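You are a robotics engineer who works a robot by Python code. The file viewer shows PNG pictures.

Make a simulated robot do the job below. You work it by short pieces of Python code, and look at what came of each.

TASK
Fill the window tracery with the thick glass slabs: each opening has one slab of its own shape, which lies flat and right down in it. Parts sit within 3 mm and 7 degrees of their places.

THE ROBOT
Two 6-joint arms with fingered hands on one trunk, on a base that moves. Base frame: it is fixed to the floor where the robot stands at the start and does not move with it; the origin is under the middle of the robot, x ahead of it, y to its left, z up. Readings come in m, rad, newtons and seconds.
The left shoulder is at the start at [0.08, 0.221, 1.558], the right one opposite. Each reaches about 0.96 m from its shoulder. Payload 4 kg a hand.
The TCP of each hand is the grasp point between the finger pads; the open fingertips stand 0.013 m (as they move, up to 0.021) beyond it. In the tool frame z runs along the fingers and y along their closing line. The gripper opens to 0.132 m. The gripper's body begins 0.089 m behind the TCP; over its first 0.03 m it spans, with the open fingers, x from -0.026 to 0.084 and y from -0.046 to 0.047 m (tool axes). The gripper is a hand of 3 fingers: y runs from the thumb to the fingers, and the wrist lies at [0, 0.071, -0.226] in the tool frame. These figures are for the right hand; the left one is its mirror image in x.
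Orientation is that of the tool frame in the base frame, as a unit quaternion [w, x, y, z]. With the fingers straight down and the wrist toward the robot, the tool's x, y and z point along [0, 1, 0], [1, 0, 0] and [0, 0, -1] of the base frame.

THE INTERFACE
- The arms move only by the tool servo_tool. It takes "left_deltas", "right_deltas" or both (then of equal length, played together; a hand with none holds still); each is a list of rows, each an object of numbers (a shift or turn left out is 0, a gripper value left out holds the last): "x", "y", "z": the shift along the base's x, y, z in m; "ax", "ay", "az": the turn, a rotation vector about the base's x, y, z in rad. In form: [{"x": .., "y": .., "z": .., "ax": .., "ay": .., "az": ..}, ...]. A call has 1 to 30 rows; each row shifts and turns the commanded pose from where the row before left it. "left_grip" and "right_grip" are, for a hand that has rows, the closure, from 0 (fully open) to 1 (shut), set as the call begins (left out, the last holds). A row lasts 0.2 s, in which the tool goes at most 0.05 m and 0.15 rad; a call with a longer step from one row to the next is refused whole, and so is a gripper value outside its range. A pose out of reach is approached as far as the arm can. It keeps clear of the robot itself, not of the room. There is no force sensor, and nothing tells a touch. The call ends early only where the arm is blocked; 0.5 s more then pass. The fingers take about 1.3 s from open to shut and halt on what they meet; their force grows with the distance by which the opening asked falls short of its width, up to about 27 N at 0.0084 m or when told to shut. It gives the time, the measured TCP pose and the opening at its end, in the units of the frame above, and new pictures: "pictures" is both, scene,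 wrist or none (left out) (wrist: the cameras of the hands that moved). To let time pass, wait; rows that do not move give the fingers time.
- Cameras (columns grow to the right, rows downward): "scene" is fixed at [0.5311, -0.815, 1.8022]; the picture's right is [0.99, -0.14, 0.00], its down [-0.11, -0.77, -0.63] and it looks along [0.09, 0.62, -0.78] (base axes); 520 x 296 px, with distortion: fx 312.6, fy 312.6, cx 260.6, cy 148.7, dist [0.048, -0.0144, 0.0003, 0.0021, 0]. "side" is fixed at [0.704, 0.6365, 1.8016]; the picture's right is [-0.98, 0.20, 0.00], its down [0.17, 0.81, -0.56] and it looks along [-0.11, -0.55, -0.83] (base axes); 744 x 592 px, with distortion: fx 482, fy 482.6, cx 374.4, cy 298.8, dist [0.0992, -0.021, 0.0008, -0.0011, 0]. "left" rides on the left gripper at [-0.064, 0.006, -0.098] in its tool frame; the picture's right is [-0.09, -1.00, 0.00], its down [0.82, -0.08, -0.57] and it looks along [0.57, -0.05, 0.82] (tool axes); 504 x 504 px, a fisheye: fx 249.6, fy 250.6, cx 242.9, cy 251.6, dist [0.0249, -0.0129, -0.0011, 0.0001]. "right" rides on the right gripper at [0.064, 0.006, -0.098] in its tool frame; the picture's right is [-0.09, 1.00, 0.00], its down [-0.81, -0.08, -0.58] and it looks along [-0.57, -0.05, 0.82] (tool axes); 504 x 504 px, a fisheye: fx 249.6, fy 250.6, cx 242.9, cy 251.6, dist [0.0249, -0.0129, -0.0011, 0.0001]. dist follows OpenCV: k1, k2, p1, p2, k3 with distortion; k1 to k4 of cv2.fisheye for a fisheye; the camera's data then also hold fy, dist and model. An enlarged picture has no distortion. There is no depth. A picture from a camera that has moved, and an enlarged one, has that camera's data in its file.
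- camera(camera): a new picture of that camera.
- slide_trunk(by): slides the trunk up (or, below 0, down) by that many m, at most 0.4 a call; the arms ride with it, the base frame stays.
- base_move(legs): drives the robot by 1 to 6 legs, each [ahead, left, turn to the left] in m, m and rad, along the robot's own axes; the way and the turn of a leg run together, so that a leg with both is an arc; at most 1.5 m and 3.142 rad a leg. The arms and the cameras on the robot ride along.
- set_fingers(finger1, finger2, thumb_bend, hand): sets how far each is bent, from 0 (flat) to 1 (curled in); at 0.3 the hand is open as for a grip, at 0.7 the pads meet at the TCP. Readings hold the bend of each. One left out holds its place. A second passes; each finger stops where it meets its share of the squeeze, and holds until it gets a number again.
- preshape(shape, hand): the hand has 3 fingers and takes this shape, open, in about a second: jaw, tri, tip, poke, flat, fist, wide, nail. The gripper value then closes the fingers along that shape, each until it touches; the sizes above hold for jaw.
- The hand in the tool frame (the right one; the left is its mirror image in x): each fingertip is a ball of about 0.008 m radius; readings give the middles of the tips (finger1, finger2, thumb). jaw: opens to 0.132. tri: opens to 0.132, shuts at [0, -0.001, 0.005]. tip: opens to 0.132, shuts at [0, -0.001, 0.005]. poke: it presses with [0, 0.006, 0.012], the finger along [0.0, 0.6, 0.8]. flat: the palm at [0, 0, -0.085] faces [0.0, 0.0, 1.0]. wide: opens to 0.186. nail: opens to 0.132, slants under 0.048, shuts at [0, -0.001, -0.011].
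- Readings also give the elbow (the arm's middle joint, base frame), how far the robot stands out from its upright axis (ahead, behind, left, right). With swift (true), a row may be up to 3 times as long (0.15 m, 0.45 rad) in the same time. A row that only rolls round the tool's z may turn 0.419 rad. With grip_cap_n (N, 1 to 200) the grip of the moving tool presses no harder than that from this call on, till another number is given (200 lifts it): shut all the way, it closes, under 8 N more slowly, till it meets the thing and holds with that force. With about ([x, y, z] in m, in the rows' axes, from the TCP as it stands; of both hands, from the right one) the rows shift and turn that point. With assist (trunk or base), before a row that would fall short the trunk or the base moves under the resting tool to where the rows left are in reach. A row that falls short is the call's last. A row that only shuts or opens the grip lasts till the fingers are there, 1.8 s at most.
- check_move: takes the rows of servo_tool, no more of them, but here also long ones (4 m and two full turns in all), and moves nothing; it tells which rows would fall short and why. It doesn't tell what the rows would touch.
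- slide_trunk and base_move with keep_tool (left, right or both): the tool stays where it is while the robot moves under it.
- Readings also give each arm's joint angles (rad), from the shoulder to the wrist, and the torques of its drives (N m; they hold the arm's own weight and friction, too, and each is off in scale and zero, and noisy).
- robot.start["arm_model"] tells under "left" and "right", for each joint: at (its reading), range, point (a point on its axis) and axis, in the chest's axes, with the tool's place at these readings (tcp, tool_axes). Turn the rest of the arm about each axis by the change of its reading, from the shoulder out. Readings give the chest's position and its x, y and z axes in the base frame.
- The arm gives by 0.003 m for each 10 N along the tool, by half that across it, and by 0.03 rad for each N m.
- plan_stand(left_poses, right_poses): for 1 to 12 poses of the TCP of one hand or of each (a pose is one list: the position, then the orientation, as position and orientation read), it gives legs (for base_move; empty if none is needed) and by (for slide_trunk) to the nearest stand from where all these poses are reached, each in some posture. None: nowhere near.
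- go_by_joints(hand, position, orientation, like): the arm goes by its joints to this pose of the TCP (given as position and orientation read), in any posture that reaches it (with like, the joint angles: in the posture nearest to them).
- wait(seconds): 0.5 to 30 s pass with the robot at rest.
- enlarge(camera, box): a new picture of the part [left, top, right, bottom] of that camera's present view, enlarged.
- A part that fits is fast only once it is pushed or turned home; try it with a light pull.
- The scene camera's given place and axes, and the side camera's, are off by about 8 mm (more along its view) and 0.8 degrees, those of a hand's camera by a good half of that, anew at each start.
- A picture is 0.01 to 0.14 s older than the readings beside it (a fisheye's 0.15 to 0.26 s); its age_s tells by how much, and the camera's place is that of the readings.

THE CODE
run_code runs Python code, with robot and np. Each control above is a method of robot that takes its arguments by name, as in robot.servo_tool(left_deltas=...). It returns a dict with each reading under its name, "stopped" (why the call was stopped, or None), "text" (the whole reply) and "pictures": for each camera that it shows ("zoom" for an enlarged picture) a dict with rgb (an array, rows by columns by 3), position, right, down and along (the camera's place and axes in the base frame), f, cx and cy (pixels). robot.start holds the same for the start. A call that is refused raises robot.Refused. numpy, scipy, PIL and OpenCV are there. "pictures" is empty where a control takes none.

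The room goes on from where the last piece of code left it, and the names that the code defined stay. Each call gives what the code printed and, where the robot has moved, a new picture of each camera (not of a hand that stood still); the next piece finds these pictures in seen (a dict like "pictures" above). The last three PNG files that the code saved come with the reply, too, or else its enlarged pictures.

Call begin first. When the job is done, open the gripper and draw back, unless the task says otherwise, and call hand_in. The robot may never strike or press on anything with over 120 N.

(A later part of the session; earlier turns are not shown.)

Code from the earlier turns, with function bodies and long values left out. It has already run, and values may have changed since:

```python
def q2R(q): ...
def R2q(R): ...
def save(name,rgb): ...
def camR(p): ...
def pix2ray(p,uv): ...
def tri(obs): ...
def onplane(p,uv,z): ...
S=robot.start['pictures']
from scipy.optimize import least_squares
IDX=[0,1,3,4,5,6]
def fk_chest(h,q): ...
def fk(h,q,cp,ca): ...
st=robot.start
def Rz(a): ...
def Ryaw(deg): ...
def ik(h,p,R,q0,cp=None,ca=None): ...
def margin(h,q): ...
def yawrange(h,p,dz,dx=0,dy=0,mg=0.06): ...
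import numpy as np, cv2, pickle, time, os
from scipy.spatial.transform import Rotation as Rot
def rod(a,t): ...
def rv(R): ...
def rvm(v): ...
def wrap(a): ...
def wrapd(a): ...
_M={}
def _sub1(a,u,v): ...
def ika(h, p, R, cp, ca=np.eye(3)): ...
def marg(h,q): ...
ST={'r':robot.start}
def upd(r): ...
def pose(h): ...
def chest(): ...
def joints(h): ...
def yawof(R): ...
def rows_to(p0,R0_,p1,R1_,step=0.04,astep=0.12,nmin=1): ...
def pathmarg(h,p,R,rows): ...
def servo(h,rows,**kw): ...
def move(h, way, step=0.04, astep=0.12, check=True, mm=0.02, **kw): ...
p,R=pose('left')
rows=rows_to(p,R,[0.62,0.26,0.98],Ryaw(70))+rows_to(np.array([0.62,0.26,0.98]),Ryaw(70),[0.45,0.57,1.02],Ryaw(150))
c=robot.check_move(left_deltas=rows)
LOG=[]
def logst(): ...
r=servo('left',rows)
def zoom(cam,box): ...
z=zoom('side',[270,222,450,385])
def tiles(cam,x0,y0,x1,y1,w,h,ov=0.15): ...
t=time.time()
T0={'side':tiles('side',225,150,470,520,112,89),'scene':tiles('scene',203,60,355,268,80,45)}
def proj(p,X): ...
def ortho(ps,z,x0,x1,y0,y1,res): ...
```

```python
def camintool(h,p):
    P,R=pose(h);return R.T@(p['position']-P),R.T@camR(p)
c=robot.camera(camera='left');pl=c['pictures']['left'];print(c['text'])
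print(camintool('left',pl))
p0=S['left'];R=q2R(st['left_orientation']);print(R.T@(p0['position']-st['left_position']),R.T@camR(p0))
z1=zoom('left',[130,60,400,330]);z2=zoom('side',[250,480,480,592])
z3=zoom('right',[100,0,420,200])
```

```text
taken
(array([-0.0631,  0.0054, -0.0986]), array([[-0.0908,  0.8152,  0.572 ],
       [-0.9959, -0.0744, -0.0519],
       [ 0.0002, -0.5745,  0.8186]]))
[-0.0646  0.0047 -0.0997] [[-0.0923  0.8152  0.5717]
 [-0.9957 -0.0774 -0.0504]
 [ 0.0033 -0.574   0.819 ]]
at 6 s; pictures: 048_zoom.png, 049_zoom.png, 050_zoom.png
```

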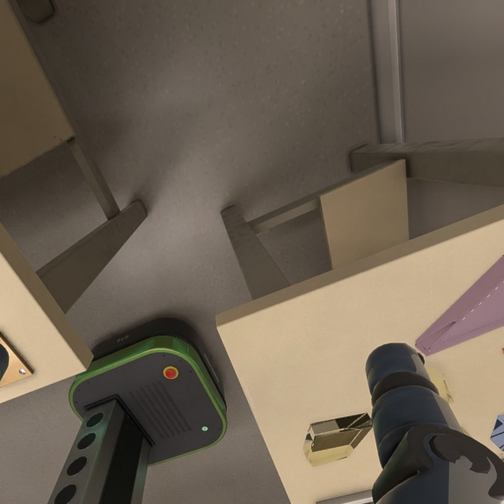

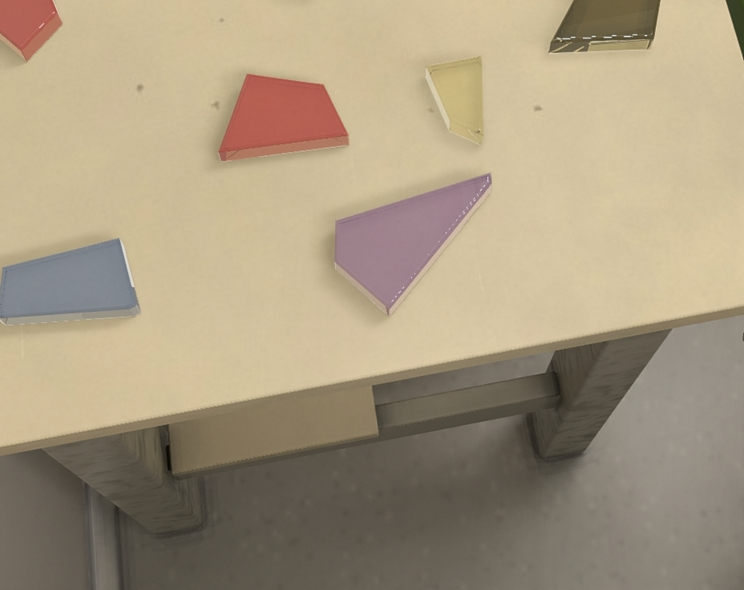

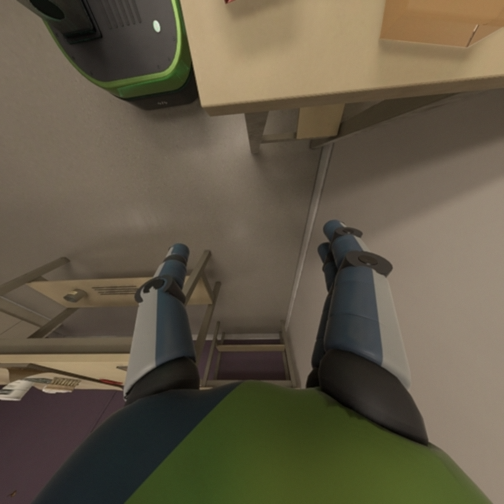

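```python
print('shelf',tri([(z1,[320,195]),(z2,[378,435])]),tri([(z1,[405,160]),(z2,[172,475])]))
print('leg',onplane(z2,[[583,455],[540,458]],0),onplane(z3,[[252,153]],0))
print('base front',onplane(z1,[[190,335],[222,400]],0.25))
VIEWS=[]
def snap(h,boxes,store=True):
    r=ST['r'];ps=[zoom(h,b) for b in boxes]
    v=dict(h=h,P=np.array(r[h+'_position']),R=q2R(r[h+'_orientation']),q=joints(h),ps=ps,chest=chest(),base=r['robot x, y, heading'])
    if store: VIEWS.append(v)
    return v
print(move('left',[([0.58,0.3,1.05],Ryaw(130)),([0.60,0.0,1.05],Ryaw(90))]));logst()
print(ST['r']['text'])
v=snap('left',[[92,20,392,320]]);print(v['ps'][0]['f'],v['ps'][0]['cx'],v['ps'][0]['cy'],camintool('left',v['ps'][0]))
```

```text
shelf [0.6845 0.4458 0.3027] [0.8584 0.4387 0.3092]
leg [[0.4814 0.4698 0.    ]
 [0.5248 0.4636 0.    ]] [[ 0.4586 -0.4772  0.    ]]
base front [[ 0.2593  0.2295  0.25  ]
 [ 0.2506 -0.0424  0.25  ]]
[-0.3     0.1     0.      0.2292  0.3438  0.1146]
time_s: 10.7
left_position: [0.5997, 0.0001, 1.05]
left_orientation: [-0.003, -0.001, 1.0, 0.002]
left_width: 0.1319
left_shape: jaw
left_bend: [0.3, 0.3, 0.3]
left_fingertips: [[-0.0116, 0.0744, 0.0043], [0.0117, 0.0741, 0.0048], [-0.0002, -0.0754, 0.0038]]
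left_joint angles: [-0.281, 0.445, 0.0, 1.356, 0.665, -1.574, 1.936]
left_joint torques: [1.97, 15.85, 0.15, 9.72, 0.29, 0.27, 0.22]
left_elbow: [0.2685, 0.1692, 1.2365]
right_position: [0.4437, -0.6309, 0.9423]
right_orientation: [-0.001, 0.707, 0.707, 0.0]
right_width: 0.1319
right_shape: jaw
right_bend: [0.3, 0.3, 0.3]
right_fingertips: [[0.0114, 0.0735, 0.0043], [-0.0121, 0.0732, 0.0047], [0.0004, -0.0753, 0.0034]]
right_joint angles: [0.759, 0.731, 0.0, 0.545, -0.471, -1.796, -0.742]
right_joint torques: [-2.81, 22.19, 2.17, 5.99, -0.53, -0.51, 0.21]
right_elbow: [0.2815, -0.4139, 1.3045]
left joints allow a turn about the tool's z of: [0.873, -1.047]
trunk travel left (down, up): [-0.811, 0.029]
robot x, y, heading: [0.0007, 0.0026, 0.007]
stands out: [0.689, 0.29, 0.307, 0.687]
chest position: [0.0048, -0.0016, 1.558]
chest axes: [[1.0, 0.0, -0.0029], [0.0, 1.0, 0.0015], [0.0029, -0.0015, 1.0]]
240.1 254.1 408.0 (array([-0.0628,  0.0065, -0.0996]), array([[-0.0927,  0.8155,  0.5713],
       [-0.9957, -0.0752, -0.0541],
       [-0.0011, -0.5738,  0.819 ]]))
at 11 s; pictures: scene, left, side, 052_zoom.png
```

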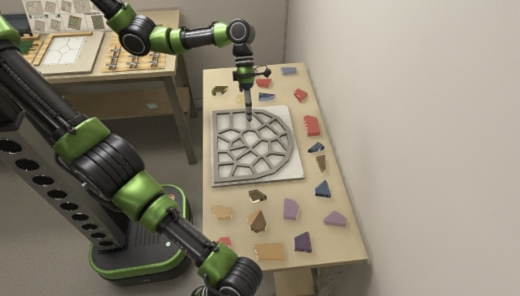

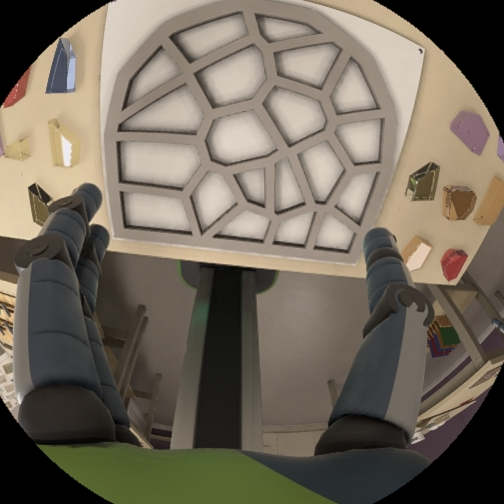

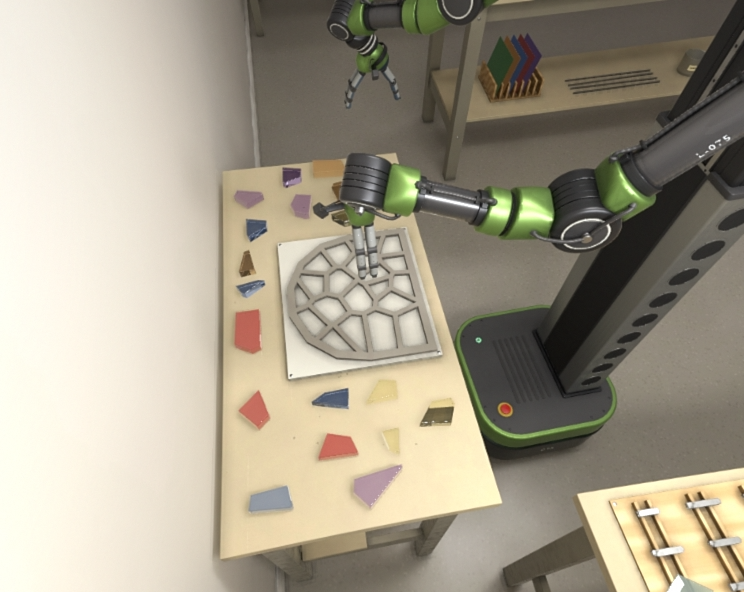

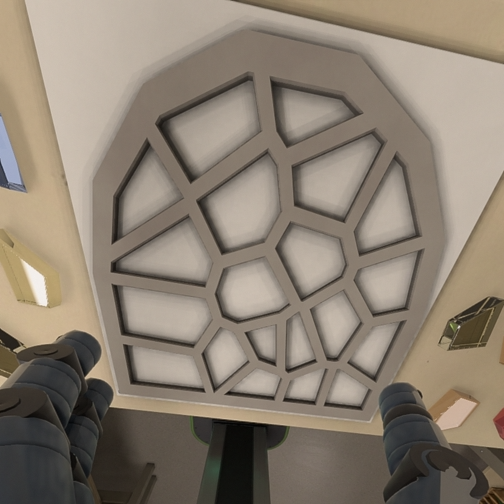

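```python
def Rt(yaw,tx=0,ty=0): return Ryaw(yaw)@rvm(np.radians([tx,ty,0]))
def calview(h,p,R,via=[]):
    e=move(h,via+[(p,R)]);robot.wait(seconds=0.5);upd(robot.wait(seconds=0.5));logst()
    v=snap(h,[[142,60,342,260],[122,130,362,370]]);print(h,np.round(p,3),e.round(1),joints(h).round(2))
    return v
v=snap('left',[[142,60,342,260],[122,130,362,370]])
calview('left',[0.62,0.03,0.97],Rt(120))
calview('left',[0.60,0.05,1.0],Rt(135,0,-25))
calview('left',[0.60,-0.05,0.95],Rt(70))
calview('left',[0.58,0.0,1.02],Rt(90,15,-20))
calview('left',[0.55,0.05,0.93],Rt(60))
save('a.png',np.vstack([np.hstack([v['ps'][k][ 'rgb'][::2,::2] for v in VIEWS[1:]]) for k in (0,1)]))
```

```text
left [0.62 0.03 0.97] [-1.2  2.7 -1.3 -0.2 -0.2  0.1] [-0.25  0.38  0.    1.22  0.53 -1.13  2.23]
left [0.6  0.05 1.  ] [ 2.6 -1.4  2.5 -0.   0.2 -0.2] [-0.44  0.17  0.    1.56 -0.1  -0.92  2.66]
left [ 0.6  -0.05  0.95] [-0.8 -0.5 -0.1  0.1 -0.   0.1] [-0.36  0.61  0.    0.79  0.71 -1.43  1.47]
left [0.58 0.   1.02] [ 0.6 -2.2  1.6  0.1 -0.2  0.3] [-0.22  0.14  0.    1.59  0.9  -1.24  1.57]
left [0.55 0.05 0.93] [-2.9  0.4 -2.1  0.1  0.2 -0.1] [-0.21  0.38  0.    1.1   0.66 -1.7   1.27]
at 25 s; pictures: scene, left, side, a.png
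```

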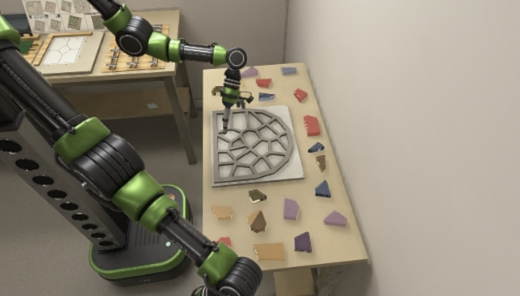

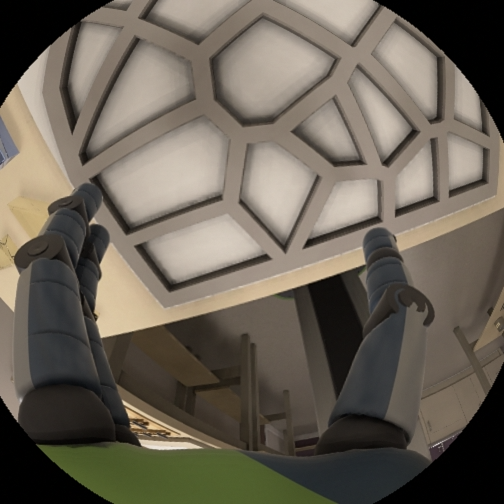

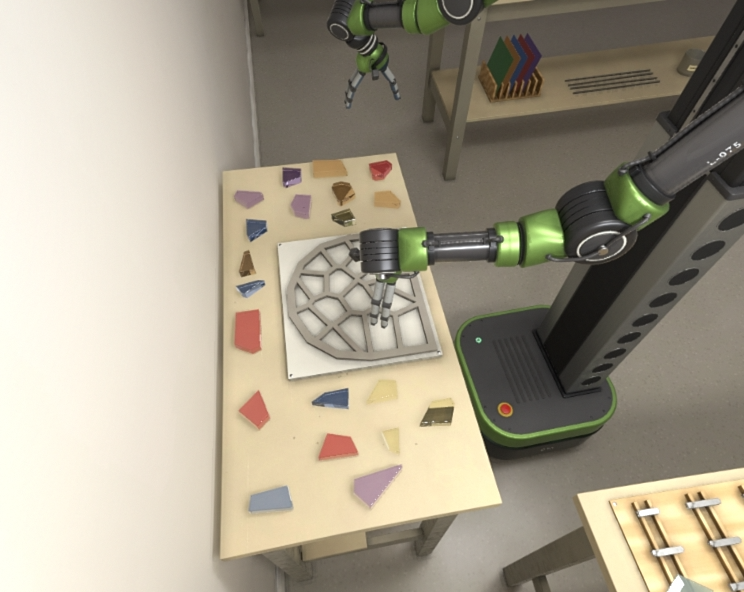

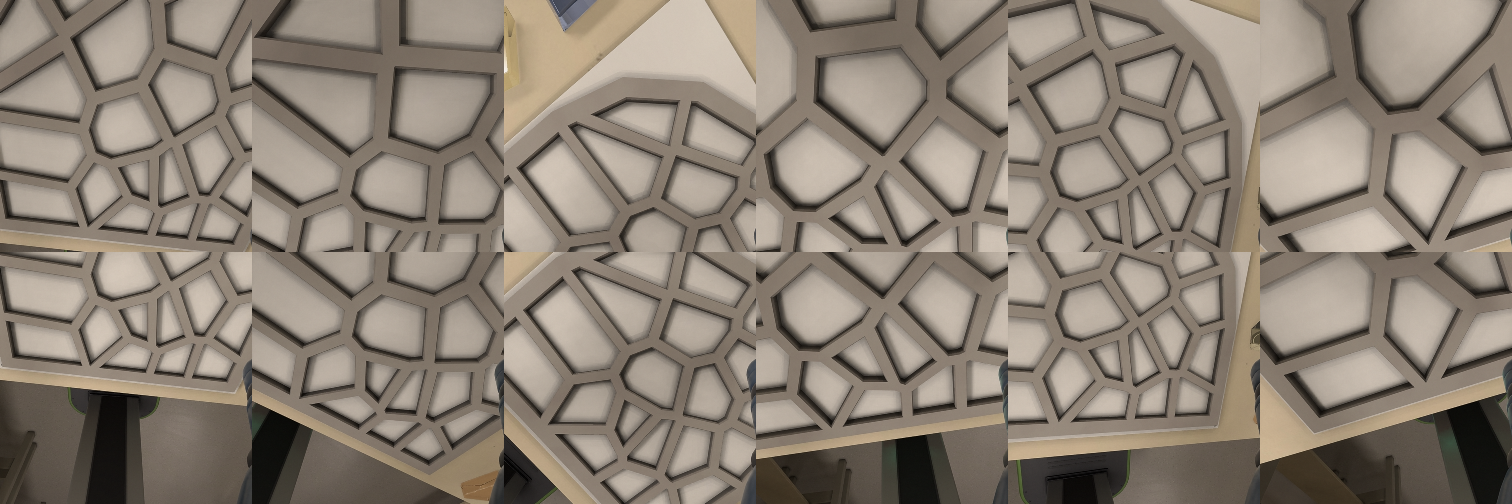

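```python
for L in LOG:
    h='left';p,R,_=fk(h,L[h+'_joint angles'],np.array(L['chest position']),L['chest axes'])
    print(((np.array(L[h+'_position'])-p)*1000).round(1),np.degrees(rv(q2R(L[h+'_orientation'])@R.T)).round(2),np.round(L['chest position'],4),np.round(L['chest axes'][2],4))
lib2=r'''
def fkm(h,q,cp,ca):
    m=_M[h];R=np.eye(3);t=np.zeros(3);x=np.array(q)[IDX]-m['at'];pts=[]
    for i in range(6):
        p=m['pt'][i];pts.append(R@p+t);Ri=rod(m['ax'][i],x[i]);t=R@(p-Ri@p)+t;R=R@Ri
    C=np.array(ca).T
    return C@(R@m['tcp']+t)+cp,C@R@m['T'],[C@a+cp for a in pts]
def plan_path(h,p0,R0_,p1,R1,cp,ca,mm=0.05):
    # straight TCP line; yaw goes the way the joints allow; tilts outward where the wrist would meet its limit
    p0=np.array(p0,float);p1=np.array(p1,float)
    q0=ika(h,p0,R0_,cp,ca);q1=ika(h,p1,R1,cp,ca)
    if q1 is None or marg(h,q1)<0.02: raise RuntimeError('target out of reach %s'%q1)
    if q0 is None: q0=joints(h)
    n=int(max(2,np.ceil(np.linalg.norm(p1-p0)/0.04),np.ceil(np.abs(q1-q0).max()/0.10)))
    for nn in (n,int(n*1.3)+1,int(n*1.8)+1,n*3):
        out=[];ms=[]
        for s in np.linspace(0,1,nn+1)[1:]:
            q=q0+(q1-q0)*s;pj,Rj,_=fkm(h,q,cp,ca);p=p0+(p1-p0)*s
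            m=marg(h,ika(h,p,Rj,cp,ca))
            if m<min(mm,marg(h,q)-0.01):
                for a in (0.25,0.5,0.75,1.0):
                    pa=p+(pj-p)*a;m=marg(h,ika(h,pa,Rj,cp,ca))
                    if m>=min(mm,marg(h,q)-0.01): break
                p=pa
            out.append((p,Rj));ms.append(m)
        out[-1]=(p1,R1)
        pr=[(p0,R0_)]+out
        if max(np.linalg.norm(rv(b[1]@a[1].T)) for a,b in zip(pr,out))<0.135 and max(np.linalg.norm(b[0]-a[0]) for a,b in zip(pr,out))<0.048: break
    return out,ms
def jmove(h,p1,R1,zmin=0.93,**kw):
    p0,R0_=pose(h);cp,ca=chest()
    out,ms=plan_path(h,p0,R0_,p1,R1,cp,ca)
    zl=min(p[2] for p,_ in out)
    if zl<min(zmin,p0[2]-0.003,p1[2]-0.003): raise RuntimeError('path low %.3f'%zl)
    return move(h,out,step=0.049,astep=0.14,mm=0.0,**kw)
'''
open('lib2.py','w').write(lib2);exec(lib2)
out,ms=plan_path('left',*pose('left'),[0.55,0.05,0.99],Rt(-130),*chest())
print(len(out),np.round(ms,2),np.round([p[2] for p,_ in out],3),np.round([np.degrees(np.arccos(-R[2,2])) for _,R in out]))
```

```text
[ 5.7 -1.3 -2.2] [ 0.14  0.27 -0.01] [ 0.0043 -0.0011  1.5586] [ 0.0034 -0.0012  1.    ]
[ 4.7  0.8 -0.6] [0.   0.16 0.01] [ 0.0029 -0.0014  1.5587] [ 0.0024 -0.0003  1.    ]
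[ 4.5 -1.6 -1.6] [0.13 0.15 0.  ] [ 0.0048 -0.0016  1.558 ] [ 0.0029 -0.0015  1.    ]
[ 1.9 -0.6 -1.8] [-0.04  0.05  0.01] [ 0.0047 -0.0017  1.558 ] [ 0.0028 -0.0015  1.    ]
[ 4.4  0.2 -2.3] [ 0.18  0.23 -0.1 ] [ 0.0042 -0.0035  1.5585] [ 0.0026 -0.0016  1.    ]
[ 3.7 -0.9 -2.2] [ 0.18  0.28 -0.03] [ 0.005  -0.0031  1.5582] [ 0.0031 -0.0018  1.    ]
[ 3.8 -2.3 -1.9] [0.03 0.32 0.05] [ 0.0037 -0.002   1.5582] [ 0.0026 -0.0015  1.    ]
[ 3.4 -2.1 -2.2] [ 0.06  0.18 -0.08] [ 0.0039 -0.002   1.5582] [ 0.0028 -0.0015  1.    ]
31 [0.3  0.29 0.29 0.28 0.28 0.27 0.27 0.27 0.28 0.28 0.29 0.29 0.3  0.31 0.32 0.33 0.34 0.35 0.36 0.37 0.38 0.39 0.4  0.41 0.41 0.42 0.43 0.44 0.45 0.46 0.47] [0.93  0.932 0.934 0.936 0.938 0.94  0.942 0.944 0.946 0.948 0.95  0.952 0.954 0.956 0.958 0.96  0.962 0.964 0.966 0.968 0.97  0.972 0.974 0.976 0.978 0.98
 0.982 0.984 0.986 0.988 0.99 ] [ 4.  8. 12. 16. 19. 23. 26. 28. 31. 33. 35. 36. 37. 38. 38. 38. 38. 37. 36. 35. 33. 31. 28. 26. 23. 20. 16. 12.  8.  4.  0.]
at 25 s; pictures: none, as the robot has not moved
```

```python
def chest(): r=ST['r'];return np.array(r['chest position'])+[0.004,-0.001,-0.002],np.array(r['chest axes'])
move('left',[([0.55,0.05,0.99],Rt(80))])
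print(jmove('left',[0.58,0.0,1.0],Rt(-130)))
calview('left',[0.58,0.0,1.0],Rt(-130))
calview('left',[0.56,-0.06,0.95],Rt(-110))
calview('left',[0.6,0.02,0.96],Rt(-175))
calview('left',[0.6,0.0,1.05],Rt(-150,0,-20))
calview('left',[0.6,0.08,0.93],Rt(-150))
save('a.png',np.vstack([np.hstack([v['ps'][k][ 'rgb'][::2,::2] for v in VIEWS[7:]]) for k in (0,1)]))
```

```text
[1.1    0.7    1.     0.0784 0.2154 0.1219]
left [0.58 0.   1.  ] [-1.  -1.  -1.4  0.1 -0.   0. ] [-0.55  0.4   0.    1.27 -0.69 -1.55 -1.75]
left [ 0.56 -0.06  0.95] [-0.9  0.6  0.6  0.   0.  -0. ] [-0.65  0.57  0.    0.86 -0.66 -1.65 -1.25]
left [0.6  0.02 0.96] [ 1.2  0.  -0.4  0.2  0.4 -0.1] [-0.43  0.31  0.    1.29 -0.39 -1.01 -2.52]
left [0.6  0.   1.05] [ 0.4 -1.2 -0.7 -0.1 -0.1 -0.1] [-0.58  0.6   0.    1.05 -0.76 -1.57 -2.2 ]
left [0.6  0.08 0.93] [ 1.2  1.8  1.8 -0.1  0.3 -0.2] [-0.36  0.3   0.    1.22 -0.58 -1.11 -2.11]
at 47 s; pictures: scene, left, side, a.png
```

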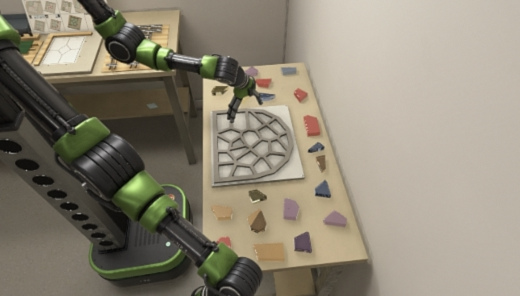

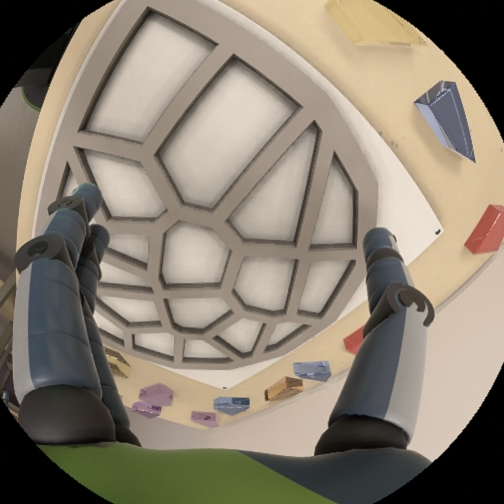

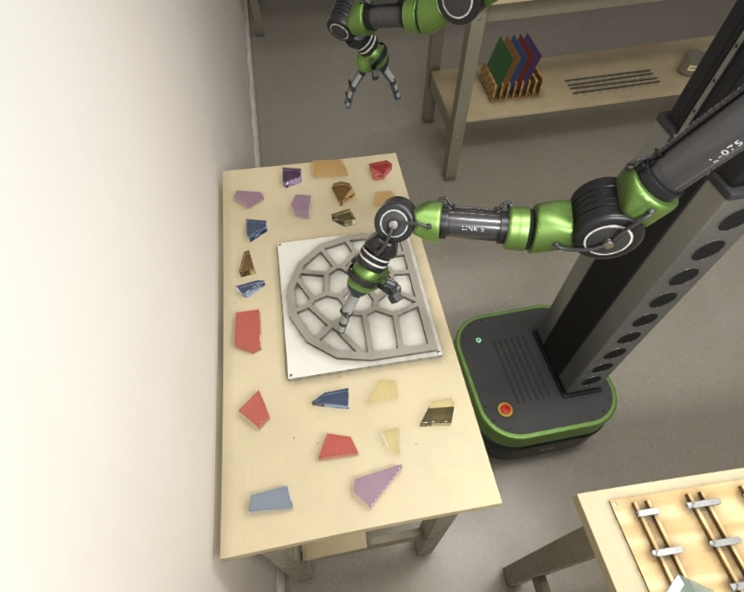

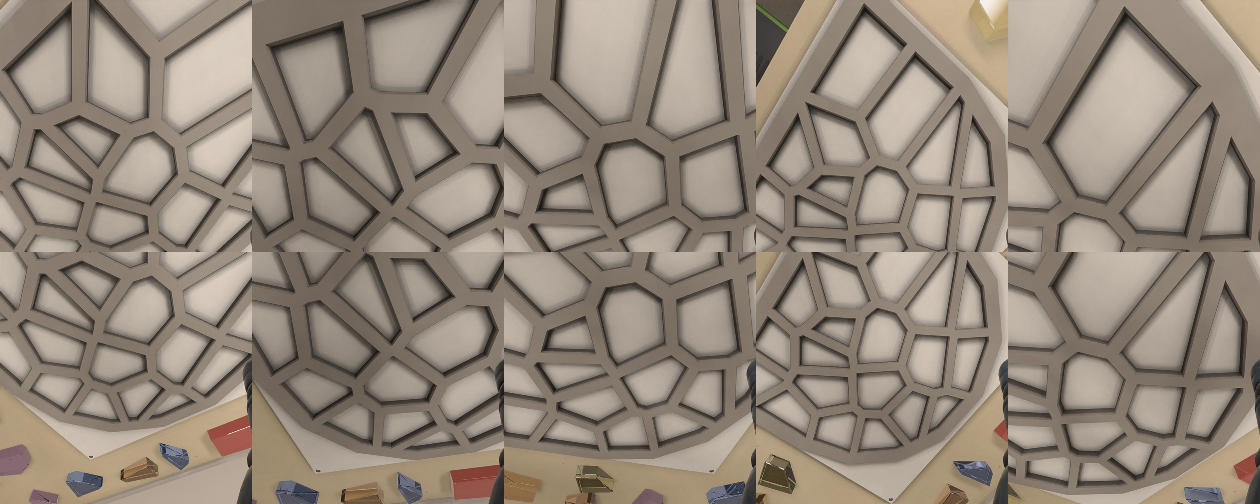

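```python
pickle.dump(VIEWS,open('V.pkl','wb'))
o=ortho(T0['side'],0.865,0.45,0.79,-0.19,0.19,0.0003)
print(o.shape)
for i in range(0,o.shape[1],100):
    cv2.line(o,(i,0),(i,8),(255,0,0),1);cv2.putText(o,str(i),(i+2,20),0,0.4,(255,0,0),1)
for i in range(0,o.shape[0],100):
    cv2.line(o,(0,i),(8,i),(255,0,0),1);cv2.putText(o,str(i),(10,i+4),0,0.4,(255,0,0),1)
save('a.png',o)
save('b.png',np.hstack([VIEWS[4]['ps'][0]['rgb'],VIEWS[6]['ps'][0]['rgb'],VIEWS[11]['ps'][0]['rgb']]))
```

```text
(1134, 1267, 3)
at 47 s; pictures: a.png, b.png
```

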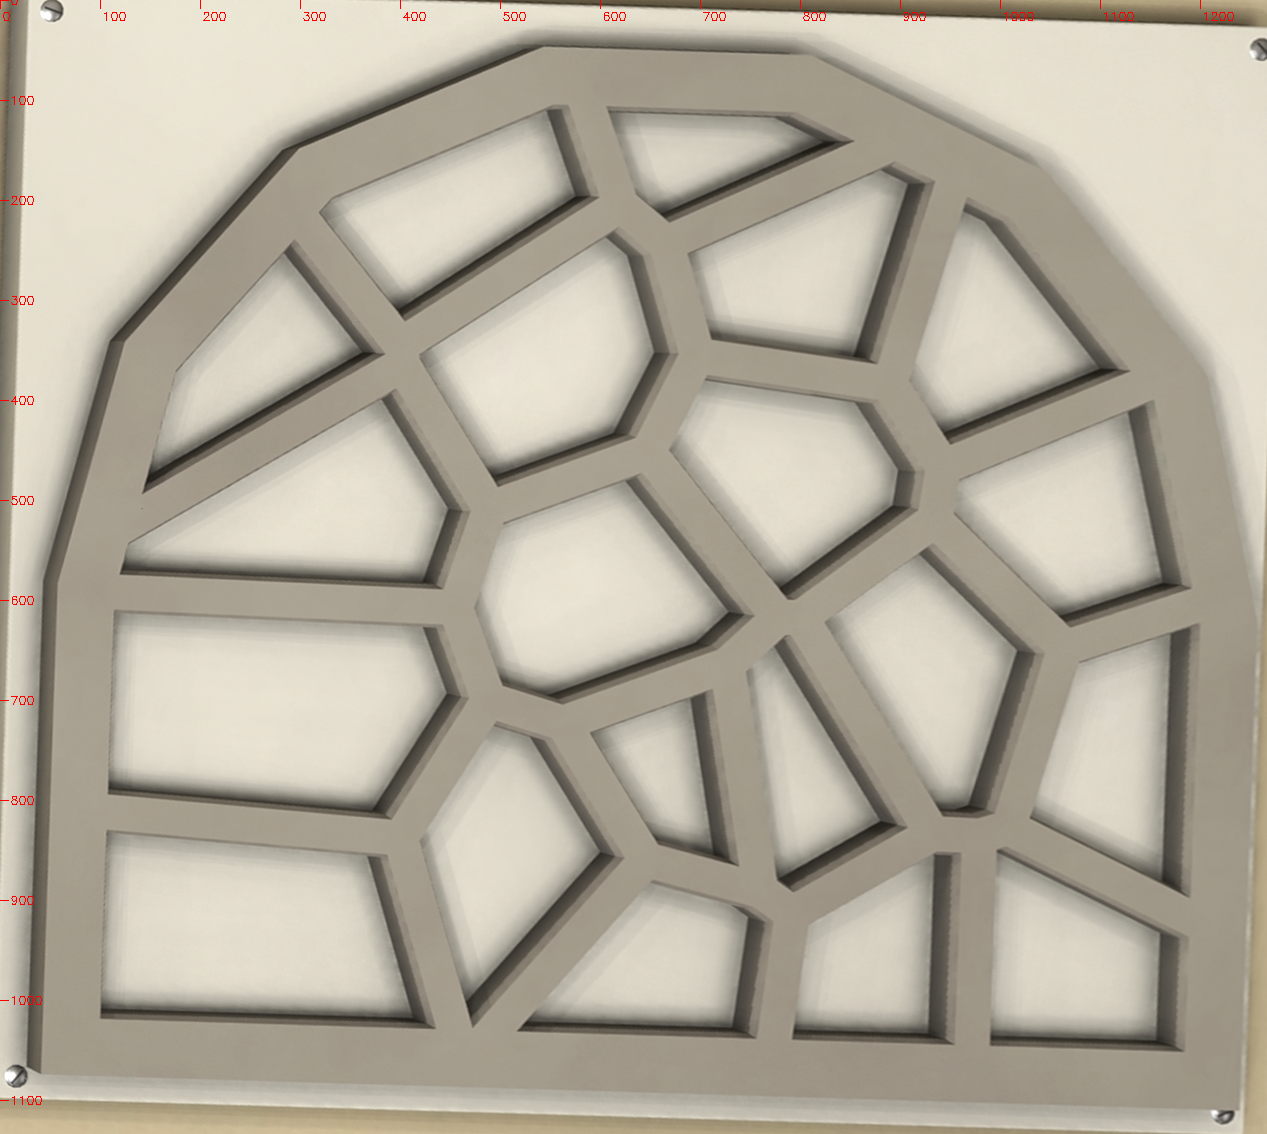

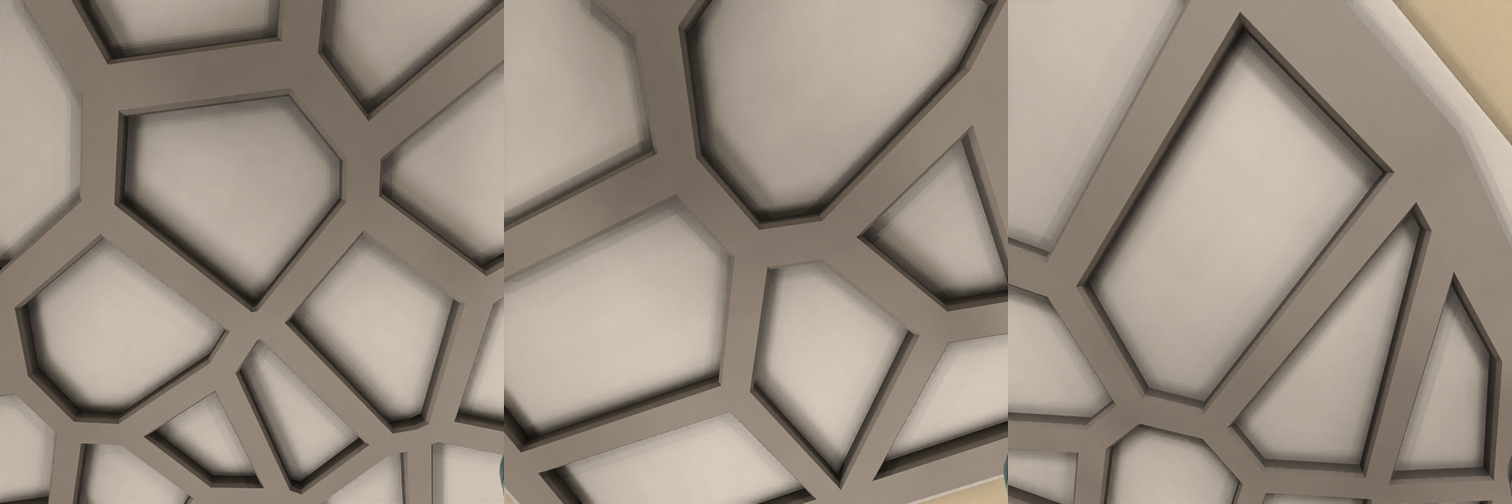

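```python
a=zoom('left',[110,0,200,90]);b=zoom('left',[150,205,240,295]);c=zoom('left',[400,70,495,165])
save('a.png',np.hstack([a['rgb'],b['rgb'],c['rgb']]))
```

```text
at 47 s; pictures: a.png
```

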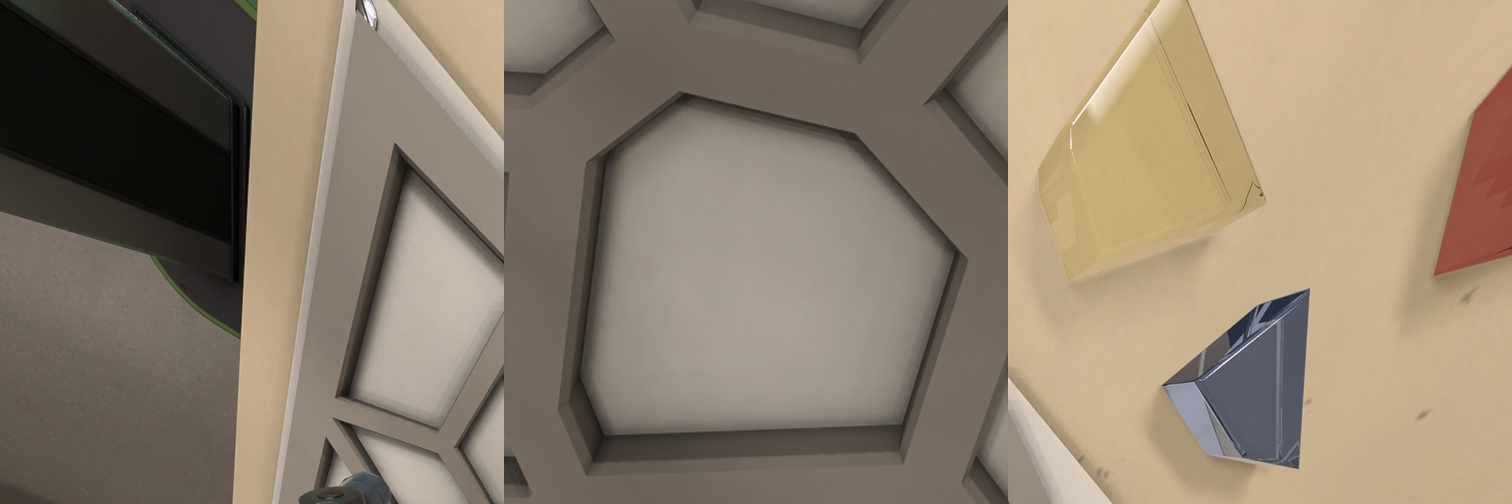

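```python
px={'A':[(320,212),(335,196),(552,105),(569,105),(598,197),(401,319)],
'B':[(606,106),(790,115),(853,141),(668,222),(636,195)],
'C':[(688,252),(891,161),(935,182),(878,362),(710,339)],
'D':[(967,197),(1006,217),(1129,371),(949,444),(910,380)],
'E':[(958,479),(1153,400),(1191,588),(1069,626),(954,512)],
'F':[(1078,660),(1199,623),(1190,897),(1030,817)],
'G':[(996,848),(1008,847),(1188,937),(1184,1050),(990,1045)],
'H':[(806,920),(934,853),(961,851),(954,1044),(792,1039)],
'I':[(651,879),(755,906),(772,922),(756,1037),(517,1030)],
'J':[(496,721),(552,737),(623,857),(472,1027),(421,840)],
'K':[(106,830),(388,855),(436,1028),(100,1018)],
'L':[(114,610),(443,625),(468,697),(391,818),(108,793)],
'M':[(127,543),(396,388),(469,511),(443,589),(120,574)],
'N':[(175,372),(294,239),(383,354),(142,494)],
'O':[(419,354),(618,227),(650,254),(677,354),(637,436),(497,486)],
'P':[(705,376),(877,399),(922,472),(918,508),(790,599),(669,449)],
'Q':[(502,522),(642,472),(753,615),(716,649),(562,703),(501,685),(474,607)],
'R':[(590,732),(712,689),(739,865),(655,843)],
'S':[(746,670),(788,634),(907,827),(793,891),(777,878)],
'T':[(825,621),(932,542),(1044,653),(992,815),(943,817)]}
lib3=r'''
def area(P): return 0.5*np.sum(P[:,0]*np.roll(P[:,1],-1)-P[:,1]*np.roll(P[:,0],-1))
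def ccw(P): P=np.array(P,float);return P if area(P)>0 else P[::-1].copy()
def centroid(P):
    Q=np.roll(P,-1,0);c=P[:,0]*Q[:,1]-P[:,1]*Q[:,0];return ((P+Q)*c[:,None]).sum(0)/(3*c.sum())
def normals(P):
    d=np.roll(P,-1,0)-P;d/=np.linalg.norm(d,axis=1,keepdims=True);return np.c_[d[:,1],-d[:,0]]
def z3(P,z): P=np.asarray(P,float);return np.concatenate([P,np.broadcast_to(z,P.shape[:-1])[...,None]],-1)
def withpose(p,C,Rc):
    q=dict(p);q['position']=np.array(C);q['right'],q['down'],q['along']=Rc.T;return q
def gray(p):
    if 'g' not in p: p['g']=np.log(cv2.GaussianBlur(p['rgb'].astype(np.float32).mean(2),(0,0),0.7)+8)
    return p['g']
def samp(img,uv): return cv2.remap(img,uv[...,0].astype(np.float32),uv[...,1].astype(np.float32),cv2.INTER_LINEAR,borderMode=cv2.BORDER_REPLICATE)
def inside(p,uv,m=3):
    H,W=p['rgb'].shape[:2];return (uv[...,0]>m)&(uv[...,0]<W-1-m)&(uv[...,1]>m)&(uv[...,1]<H-1-m)
def find_rim(p,polys,z,w=0.003,seg=0.012,names=None):
    # first clear step, coming from the rib top, at each piece of each opening's rim
    g=gray(p);out=[];off=np.arange(w,-w-1e-9,-0.00005)
    for k in (names or polys):
        P=polys[k];N=normals(P)
        for i in range(len(P)):
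            A,B=P[i],P[(i+1)%len(P)];L=np.linalg.norm(B-A)
            if L<0.003: continue
            e=min(0.002,L*0.25);n=max(1,int(round((L-2*e)/seg)));ts=np.linspace(e/L,1-e/L,n+1)
            for a,b in zip(ts,ts[1:]):
                X=A+np.linspace(a,b,24)[:,None]*(B-A);XX=z3(X[:,None,:]+off[None,:,None]*N[i],z)
                if ((XX[0,0]-p['position'])@p['along'])<0.02: continue
                uv=proj(p,XX)
                if not inside(p,uv).all(): continue
                d=uv[-1,len(off)//2]-uv[0,len(off)//2];d/=np.linalg.norm(d);dv=uv[12,1]-uv[12,0];ppx=abs(dv[0]*d[1]-dv[1]*d[0])
                if ppx<0.04: continue
                pr=samp(g,uv).mean(0);gr=np.gradient(pr)/ppx
                s=max(0.6,0.5/ppx);gr=np.abs(cv2.GaussianBlur(gr[None].astype(np.float32),(0,0),s)[0])
                th=max(0.012,0.12*gr.max())
                c=np.where((gr[1:-1]>th)&(gr[1:-1]>=gr[:-2])&(gr[1:-1]>gr[2:]))[0]+1
                if len(c)==0: continue
                j=c[0];den=gr[j-1]-2*gr[j]+gr[j+1];jj=j+0.5*(gr[j-1]-gr[j+1])/den
                o=w-jj*0.00005;Xm=z3(X.mean(0)+o*N[i],z)
                out.append((k,i,proj(p,Xm),ppx/0.00005,gr[j],o))
    return out
def nrm(p,uv): return np.c_[(uv[:,0]-p['cx'])/p['f'],(uv[:,1]-p['cy'])/p['f'],np.ones(len(uv))]
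def collect(ps,C,Rc,polys,z,w,names=None):
    K=[];D=[];Wt=[]
    for p in ps:
        gray(p);o=find_rim(withpose(p,C,Rc),polys,z,w,names=names)
        if not o: continue
        K+=[(a[0],a[1]) for a in o];D.append(nrm(p,np.array([a[2] for a in o])));Wt+=[min(a[3],4000.) for a in o]
    return K,(np.vstack(D) if D else np.zeros((0,3))),np.array(Wt)
def lines_of(polys,K):
    NN={k:normals(polys[k]) for k in set(a[0] for a in K)}
    N=np.array([NN[k][i] for k,i in K]);return N,np.array([NN[k][i]@polys[k][i] for k,i in K])
def hit(C,Rc,D,z):
    d=D@Rc.T;return C[:2]+d[:,:2]*((z-C[2])/d[:,2])[:,None]
def fitcam(ps,C,Rc,polys,z,ws=(0.004,0.003,0.002),prior=(0.01,0.02),names=None):
    C0,Rc0=C.copy(),Rc.copy();x=np.zeros(6)
    for w in ws:
        K,D,Wt=collect(ps,C,Rc,polys,z,w,names);N,c=lines_of(polys,K)
        def f(x): return np.r_[((hit(C0+x[:3],rvm(x[3:])@Rc0,D,z)*N).sum(1)-c)*Wt,x[:3]/prior[0]*0.5,x[3:]/prior[1]*0.5]
        x=least_squares(f,x,loss='soft_l1',f_scale=1.0,x_scale=0.001).x
        x=least_squares(f,x,loss='cauchy',f_scale=0.7,x_scale=0.001).x
        C,Rc=C0+x[:3],rvm(x[3:])@Rc0
    r=f(x)[:-6];return C,Rc,len(r),np.median(np.abs(r)),np.mean(np.abs(r)<1)
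def coarse(ps,C,Rc,polys,z,rng=0.03):
    res=0.001;o=ortho([withpose(p,C,Rc) for p in ps],z,0.42,0.82,-0.22,0.22,res).astype(np.float32).mean(2)
    m=cv2.erode((o>0).astype(np.uint8),np.ones((5,5)))>0;mf=m.astype(np.float32)
    o=(o-cv2.GaussianBlur(o*mf,(0,0),12)/(cv2.GaussianBlur(mf,(0,0),12)+1e-6))*mf
    t=np.zeros(o.shape,np.float32)
    for P in polys.values(): cv2.fillPoly(t,[np.c_[(0.22-P[:,1])/res,(0.82-P[:,0])/res].round().astype(np.int32)],1)
    t=cv2.erode(t,np.ones((7,7)));t-=cv2.GaussianBlur(t,(0,0),12);n=int(rng/res)
    s=cv2.matchTemplate(np.pad(t,n),o.astype(np.float32),cv2.TM_CCORR);j,i=np.unravel_index(s.argmax(),s.shape)
    return C+[-(j-n)*res,-(i-n)*res,0]
'''
open('lib3.py','w').write(lib3);exec(lib3)
OP={k:ccw([(0.79-r*0.0003,0.19-c*0.0003) for c,r in v]) for k,v in px.items()}
ZT=0.865
CV=[dict(h='side',ps=T0['side']),dict(h='scene',ps=T0['scene'])]+VIEWS
for v in CV:
    p=v['ps'][0];C,Rc=p['position'].copy(),camR(p);U,_,Vt=np.linalg.svd(Rc);Rc=U@Vt;v['C0'],v['Rc0']=C,Rc
    C1=coarse(v['ps'],C,Rc,OP,ZT)
    C2,R2,n,med,fr=fitcam(v['ps'],C1,Rc,OP,ZT,ws=(0.005,0.004,0.003,0.002))
    v['C'],v['Rc']=C2,R2
    print(v['h'],((C1-C)*1000).round(1),((C2-C)*1000).round(1),np.degrees(rv(R2@Rc.T)).round(2),n,round(med,2),round(fr,2))
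```

```text
side [-2. -5.  0.] [-0.6 -0.1 -2.1] [-0.05 -0.    0.03] 645 0.46 0.87
scene [ 5. 20.  0.] [11.5 30.1  4.2] [-0.67  0.69 -0.44] 446 0.8 0.63
left [-4.  4.  0.] [ 1.   6.2 -0.9] [-0.68  0.58  0.35] 220 0.27 0.93
left [-5.  6.  0.] [-2.3  2.3 -2.5] [ 0.13 -0.08  0.31] 422 0.33 0.86
left [-5. -2.  0.] [-1.6 -0.2 -2.4] [ 0.21 -0.14  0.37] 332 0.4 0.86
left [4. 3. 0.] [ 2.5  0.9 -4.9] [ 0.22 -0.4   0.38] 373 0.46 0.79
left [-7. 10.  0.] [-2.5  6.  -3.1] [0.08 0.12 0.27] 281 0.33 0.81
left [-1.  3.  0.] [-1.6  1.7 -3.7] [ 0.25 -0.15  0.25] 408 0.3 0.87
left [-8. 11.  0.] [-2.5  6.9 -1.3] [0.04 0.15 0.49] 146 0.42 0.91
left [12.  6.  0.] [ 9.5  5.7 -3.3] [-0.04 -0.21  0.33] 345 0.35 0.9
left [15. 13.  0.] [11.4 10.7 -3. ] [-0.14  0.    0.25] 288 0.45 0.82
left [10. -2.  0.] [ 6.7  1.6 -2.8] [ 0.11 -0.3   0.41] 318 0.44 0.86
left [8. 8. 0.] [ 8.1  7.2 -4.8] [-0.25 -0.19  0.36] 488 0.41 0.76
left [16. -4.  0.] [ 4.5  4.6 -3.1] [-0.97 -1.95  0.35] 215 0.63 0.61
at 47 s; pictures: none, as the robot has not moved
```

```python
def nominal(h):
    vs=[v for v in VIEWS if v['h']==h]
    t=np.array([v['R'].T@(v['C0']-v['P']) for v in vs]);Rs=Rot.from_matrix([v['R'].T@v['Rc0'] for v in vs])
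    Rm=Rs.mean();print(h,'nominal',t.mean(0),t.std(0),np.degrees((Rs*Rm.inv()).as_rotvec().std(0)));return t.mean(0),Rm.as_matrix()
NOM={'left':nominal('left')}
def toolest(v):
    t,Rm=NOM[v['h']];R2=v['Rc0']@Rm.T;R=rvm(0.5*rv(R2@v['R'].T))@v['R']
    return 0.5*(v['P']+v['C0']-R@t),R
HE={h:(NOM[h][0].copy(),NOM[h][1].copy()) for h in NOM}
def bundle(CV,OP,ZT,HE,w=0.002,sp=0.0006,sr=0.002):
    keys=list(OP);o=np.cumsum([0]+[len(OP[k]) for k in keys]);V0=np.vstack([OP[k] for k in keys]);nv=len(V0);st_={k:o[i] for i,k in enumerate(keys)}
    obs=[]
    for v in CV:
        K,D,Wt=collect(v['ps'],v['C'],v['Rc'],OP,ZT,w)
        obs.append((np.array([st_[k]+i for k,i in K]),np.array([st_[k]+(i+1)%len(OP[k]) for k,i in K]),D,Wt))
    hs=list(HE);te=[toolest(v) if v['h'] in hs else None for v in CV];b=2*nv+1+6*len(hs)
    def unpack(x):
        V=V0+x[:2*nv].reshape(-1,2);z=ZT+x[2*nv]
        he={h:(HE[h][0]+x[2*nv+1+6*i:2*nv+4+6*i],rvm(x[2*nv+4+6*i:2*nv+7+6*i])@HE[h][1]) for i,h in enumerate(hs)}
        ca=[(v['C']+x[b+6*i:b+6*i+3],rvm(x[b+6*i+3:b+6*i+6])@v['Rc']) for i,v in enumerate(CV)]
        return V,z,he,ca
    def f(x,full=False):
        V,z,he,ca=unpack(x);r=[];pr=[]
        for (ia,ib,D,Wt),(C,Rc),v,t in zip(obs,ca,CV,te):
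            d=V[ib]-V[ia];d/=np.linalg.norm(d,axis=1,keepdims=True);X=hit(C,Rc,D,z)-V[ia]
            e=(X[:,0]*d[:,1]-X[:,1]*d[:,0])*Wt
            r.append(e if full else np.sign(e)*np.sqrt(np.log1p((e/0.6)**2)))
            if t is not None:
                tc,Rm=he[v['h']];Rt_=Rc@Rm.T;pr.append(np.r_[(C-Rt_@tc-t[0])/sp,rv(Rt_@t[1].T)/sr])
        if full: return r,pr
        return np.concatenate(r+pr+[x[:2*nv]/0.01])
    s=least_squares(f,np.zeros(b+6*len(CV)),x_scale=0.001,max_nfev=15)
    V,z,he,ca=unpack(s.x);r,pr=f(s.x,True)
    for v,(C,Rc) in zip(CV,ca): v['C'],v['Rc']=C,Rc
    print('med',np.round([np.median(np.abs(a)) for a in r],2),'z',z)
    return {k:V[o[i]:o[i+1]] for i,k in enumerate(keys)},z,he,np.array(pr)*np.r_[[sp*1000]*3,[np.degrees(sr)]*3]
t=time.time()
for it in range(3):
    OP,ZT,HE,pr=bundle(CV,OP,ZT,HE,w=(0.003,0.002,0.0015)[it])
print(pr.round(2));print(HE['left'][0],np.degrees(rv(HE['left'][1]@NOM['left'][1].T)),time.time()-t)
for v in CV[:2]: print(v['C']-v['C0'],np.degrees(rv(v['Rc']@v['Rc0'].T)))
def drawpoly(im,p,X,col,closed=True,th=1):
    uv=proj(p,X)
    if (((X-p['position'])@p['along'])>0.01).all() and np.abs(uv).max()<2e4: cv2.polylines(im,[(uv*16).round().astype(np.int32)],closed,col,th,cv2.LINE_AA,4)
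ims=[]
for v in (VIEWS[4],VIEWS[6],VIEWS[11]):
    p=withpose(v['ps'][0],v['C'],v['Rc']);im=p['rgb'].copy()
    for P in OP.values(): drawpoly(im,p,z3(P,ZT),(0,255,0))
    ims.append(im)
save('a.png',np.hstack(ims))
```

```text
left nominal [-0.0637  0.006  -0.0999] [0.0012 0.001  0.0007] [0.0471 0.0675 0.0497]
med [0.13 0.62 0.2  0.15 0.12 0.15 0.08 0.13 0.09 0.12 0.13 0.09 0.19 0.21] z 0.8628518962547277
med [0.13 0.5  0.21 0.15 0.12 0.14 0.09 0.12 0.1  0.1  0.14 0.09 0.16 0.1 ] z 0.8626078278015964
med [0.13 0.42 0.17 0.13 0.12 0.13 0.1  0.11 0.09 0.1  0.12 0.08 0.13 0.11] z 0.8624148329537178
[[ 0.14 -0.53  1.05 -0.09  0.07 -0.01]
 [ 0.09 -0.63 -0.22 -0.05 -0.03 -0.03]
 [ 0.05 -0.95 -0.06  0.06 -0.01  0.  ]
 [-0.27  0.07 -0.14  0.02 -0.04  0.09]
 [-0.2   0.49 -0.23 -0.06 -0.02 -0.01]
 [-0.03  0.83 -1.07  0.09 -0.04 -0.04]
 [ 0.74 -0.07  0.86  0.02  0.03  0.07]
 [-0.2  -0.18  0.11 -0.06 -0.01 -0.02]
 [ 0.31  0.65 -0.06 -0.04  0.03  0.01]
 [ 0.11  0.27 -0.46  0.04 -0.04 -0.  ]
 [-0.63  1.06 -0.31 -0.04 -0.05 -0.01]
 [-0.06 -1.    0.53 -0.02  0.02 -0.02]]
[-0.0573  0.0023 -0.0957] [ 0.0342 -0.0756 -0.2475] 103.36319613456726
[ 0.0011 -0.0037 -0.0055] [-0.2479  0.2303 -0.1016]
[0.0022 0.0161 0.0035] [-0.58    0.3571 -0.4424]
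at 47 s; pictures: a.png
```

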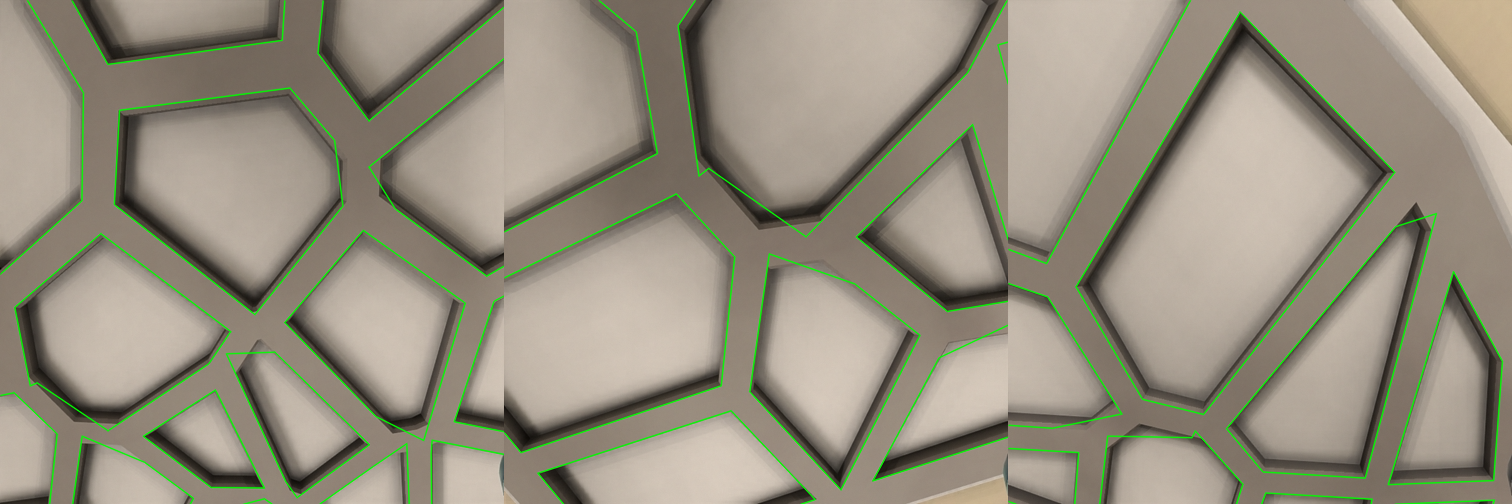

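```python
lib3=lib3.replace("n=max(1,int(round((L-2*e)/seg)))","n=max(2,int(round((L-2*e)/seg)))").replace("e=min(0.002,L*0.25)","e=min(0.002,L*0.2)")
open('lib3.py','w').write(lib3);exec(lib3)
v=CV[0];OP={}
for k,pp in px.items():
    X=z3(np.array([(0.79-r*0.0003,0.19-c*0.0003) for c,r in pp]),0.865)
    D=(X-v['C0'])@v['Rc0'];OP[k]=ccw(hit(v['C'],v['Rc'],D,ZT))
OPinit={k:P.copy() for k,P in OP.items()}
def refit_lines(CV,OP,ZT,w=0.0015):
    pts={}
    for v in CV:
        K,D,Wt=collect(v['ps'],v['C'],v['Rc'],OP,ZT,w);X=hit(v['C'],v['Rc'],D,ZT)
        for k,x,wt in zip(K,X,Wt): pts.setdefault(k,[]).append((*x,wt))
    new={}
    for k,P in OP.items():
        n=len(P)
        def f(x):
            Q=P+x.reshape(-1,2);N=normals(Q);r=[(Q-OPinit[k]).ravel()/0.002]
            for i in range(n):
                if (k,i) in pts: a=np.array(pts[k,i]);r.append(((a[:,:2]-Q[i])@N[i])*a[:,2])
            return np.concatenate(r)
        new[k]=P+least_squares(f,np.zeros(2*n),loss='cauchy',f_scale=0.6,x_scale=0.001).x.reshape(-1,2)
    return new
OP=refit_lines([CV[0]]+CV[2:],OP,ZT);OP=refit_lines([CV[0]]+CV[2:],OP,ZT,0.001)
print({k:round(np.abs(OP[k]-OPinit[k]).max()*1000,1) for k in OP})
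for v in CV:
    C,Rc,n,med,fr=fitcam(v['ps'],v['C'],v['Rc'],OP,ZT,ws=(0.003,0.002,0.0015),prior=(0.03,0.05));print(v['h'],((C-v['C'])*1000).round(2),n,round(med,2),round(fr,2));v['C'],v['Rc']=C,Rc
ims=[]
for v in (VIEWS[4],VIEWS[6],VIEWS[11]):
    p=withpose(v['ps'][0],v['C'],v['Rc']);im=p['rgb'].copy()
    for P in OP.values(): drawpoly(im,p,z3(P,ZT),(0,255,0))
    ims.append(im)
save('a.png',np.hstack(ims))
v=CV[1];o=ortho([withpose(p,v['C'],v['Rc']) for p in v['ps']],ZT,0.45,0.79,-0.19,0.19,0.0004)
for P in OP.values(): cv2.polylines(o,[(np.c_[(0.19-P[:,1]),(0.79-P[:,0])]/0.0004*16).round().astype(np.int32)],True,(0,255,0),1,cv2.LINE_AA,4)
save('b.png',o)
```

```text
{'A': np.float64(1.0), 'B': np.float64(1.5), 'C': np.float64(1.1), 'D': np.float64(1.0), 'E': np.float64(0.4), 'F': np.float64(0.4), 'G': np.float64(0.4), 'H': np.float64(1.2), 'I': np.float64(0.4), 'J': np.float64(0.6), 'K': np.float64(0.7), 'L': np.float64(0.4), 'M': np.float64(0.4), 'N': np.float64(0.8), 'O': np.float64(0.7), 'P': np.float64(1.2), 'Q': np.float64(0.5), 'R': np.float64(0.8), 'S': np.float64(0.7), 'T': np.float64(0.7)}
side [ 0.05  0.1  -0.08] 689 0.12 0.99
scene [ -0.26 -11.15   3.46] 773 0.21 0.96
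left [2.38 0.58 0.19] 212 0.17 0.99
left [-0.04 -0.15 -0.01] 427 0.14 0.98
left [ 0.06 -0.04 -0.05] 354 0.11 0.97
left [-0.11 -0.02  0.01] 379 0.12 0.96
left [-0.02  0.01 -0.02] 297 0.09 0.96
left [ 0.03  0.02 -0.03] 416 0.1 0.99
left [ 0.11  0.03 -0.  ] 153 0.1 0.97
left [-0.12  0.13 -0.06] 376 0.1 1.0
left [-0.08  0.08 -0.03] 305 0.1 0.98
left [ 0.05 -0.01 -0.02] 333 0.08 1.0
left [-0.17  0.21 -0.  ] 447 0.11 0.97
left [-0.02 -0.01 -0.01] 308 0.09 0.99
at 47 s; pictures: a.png, b.png
```

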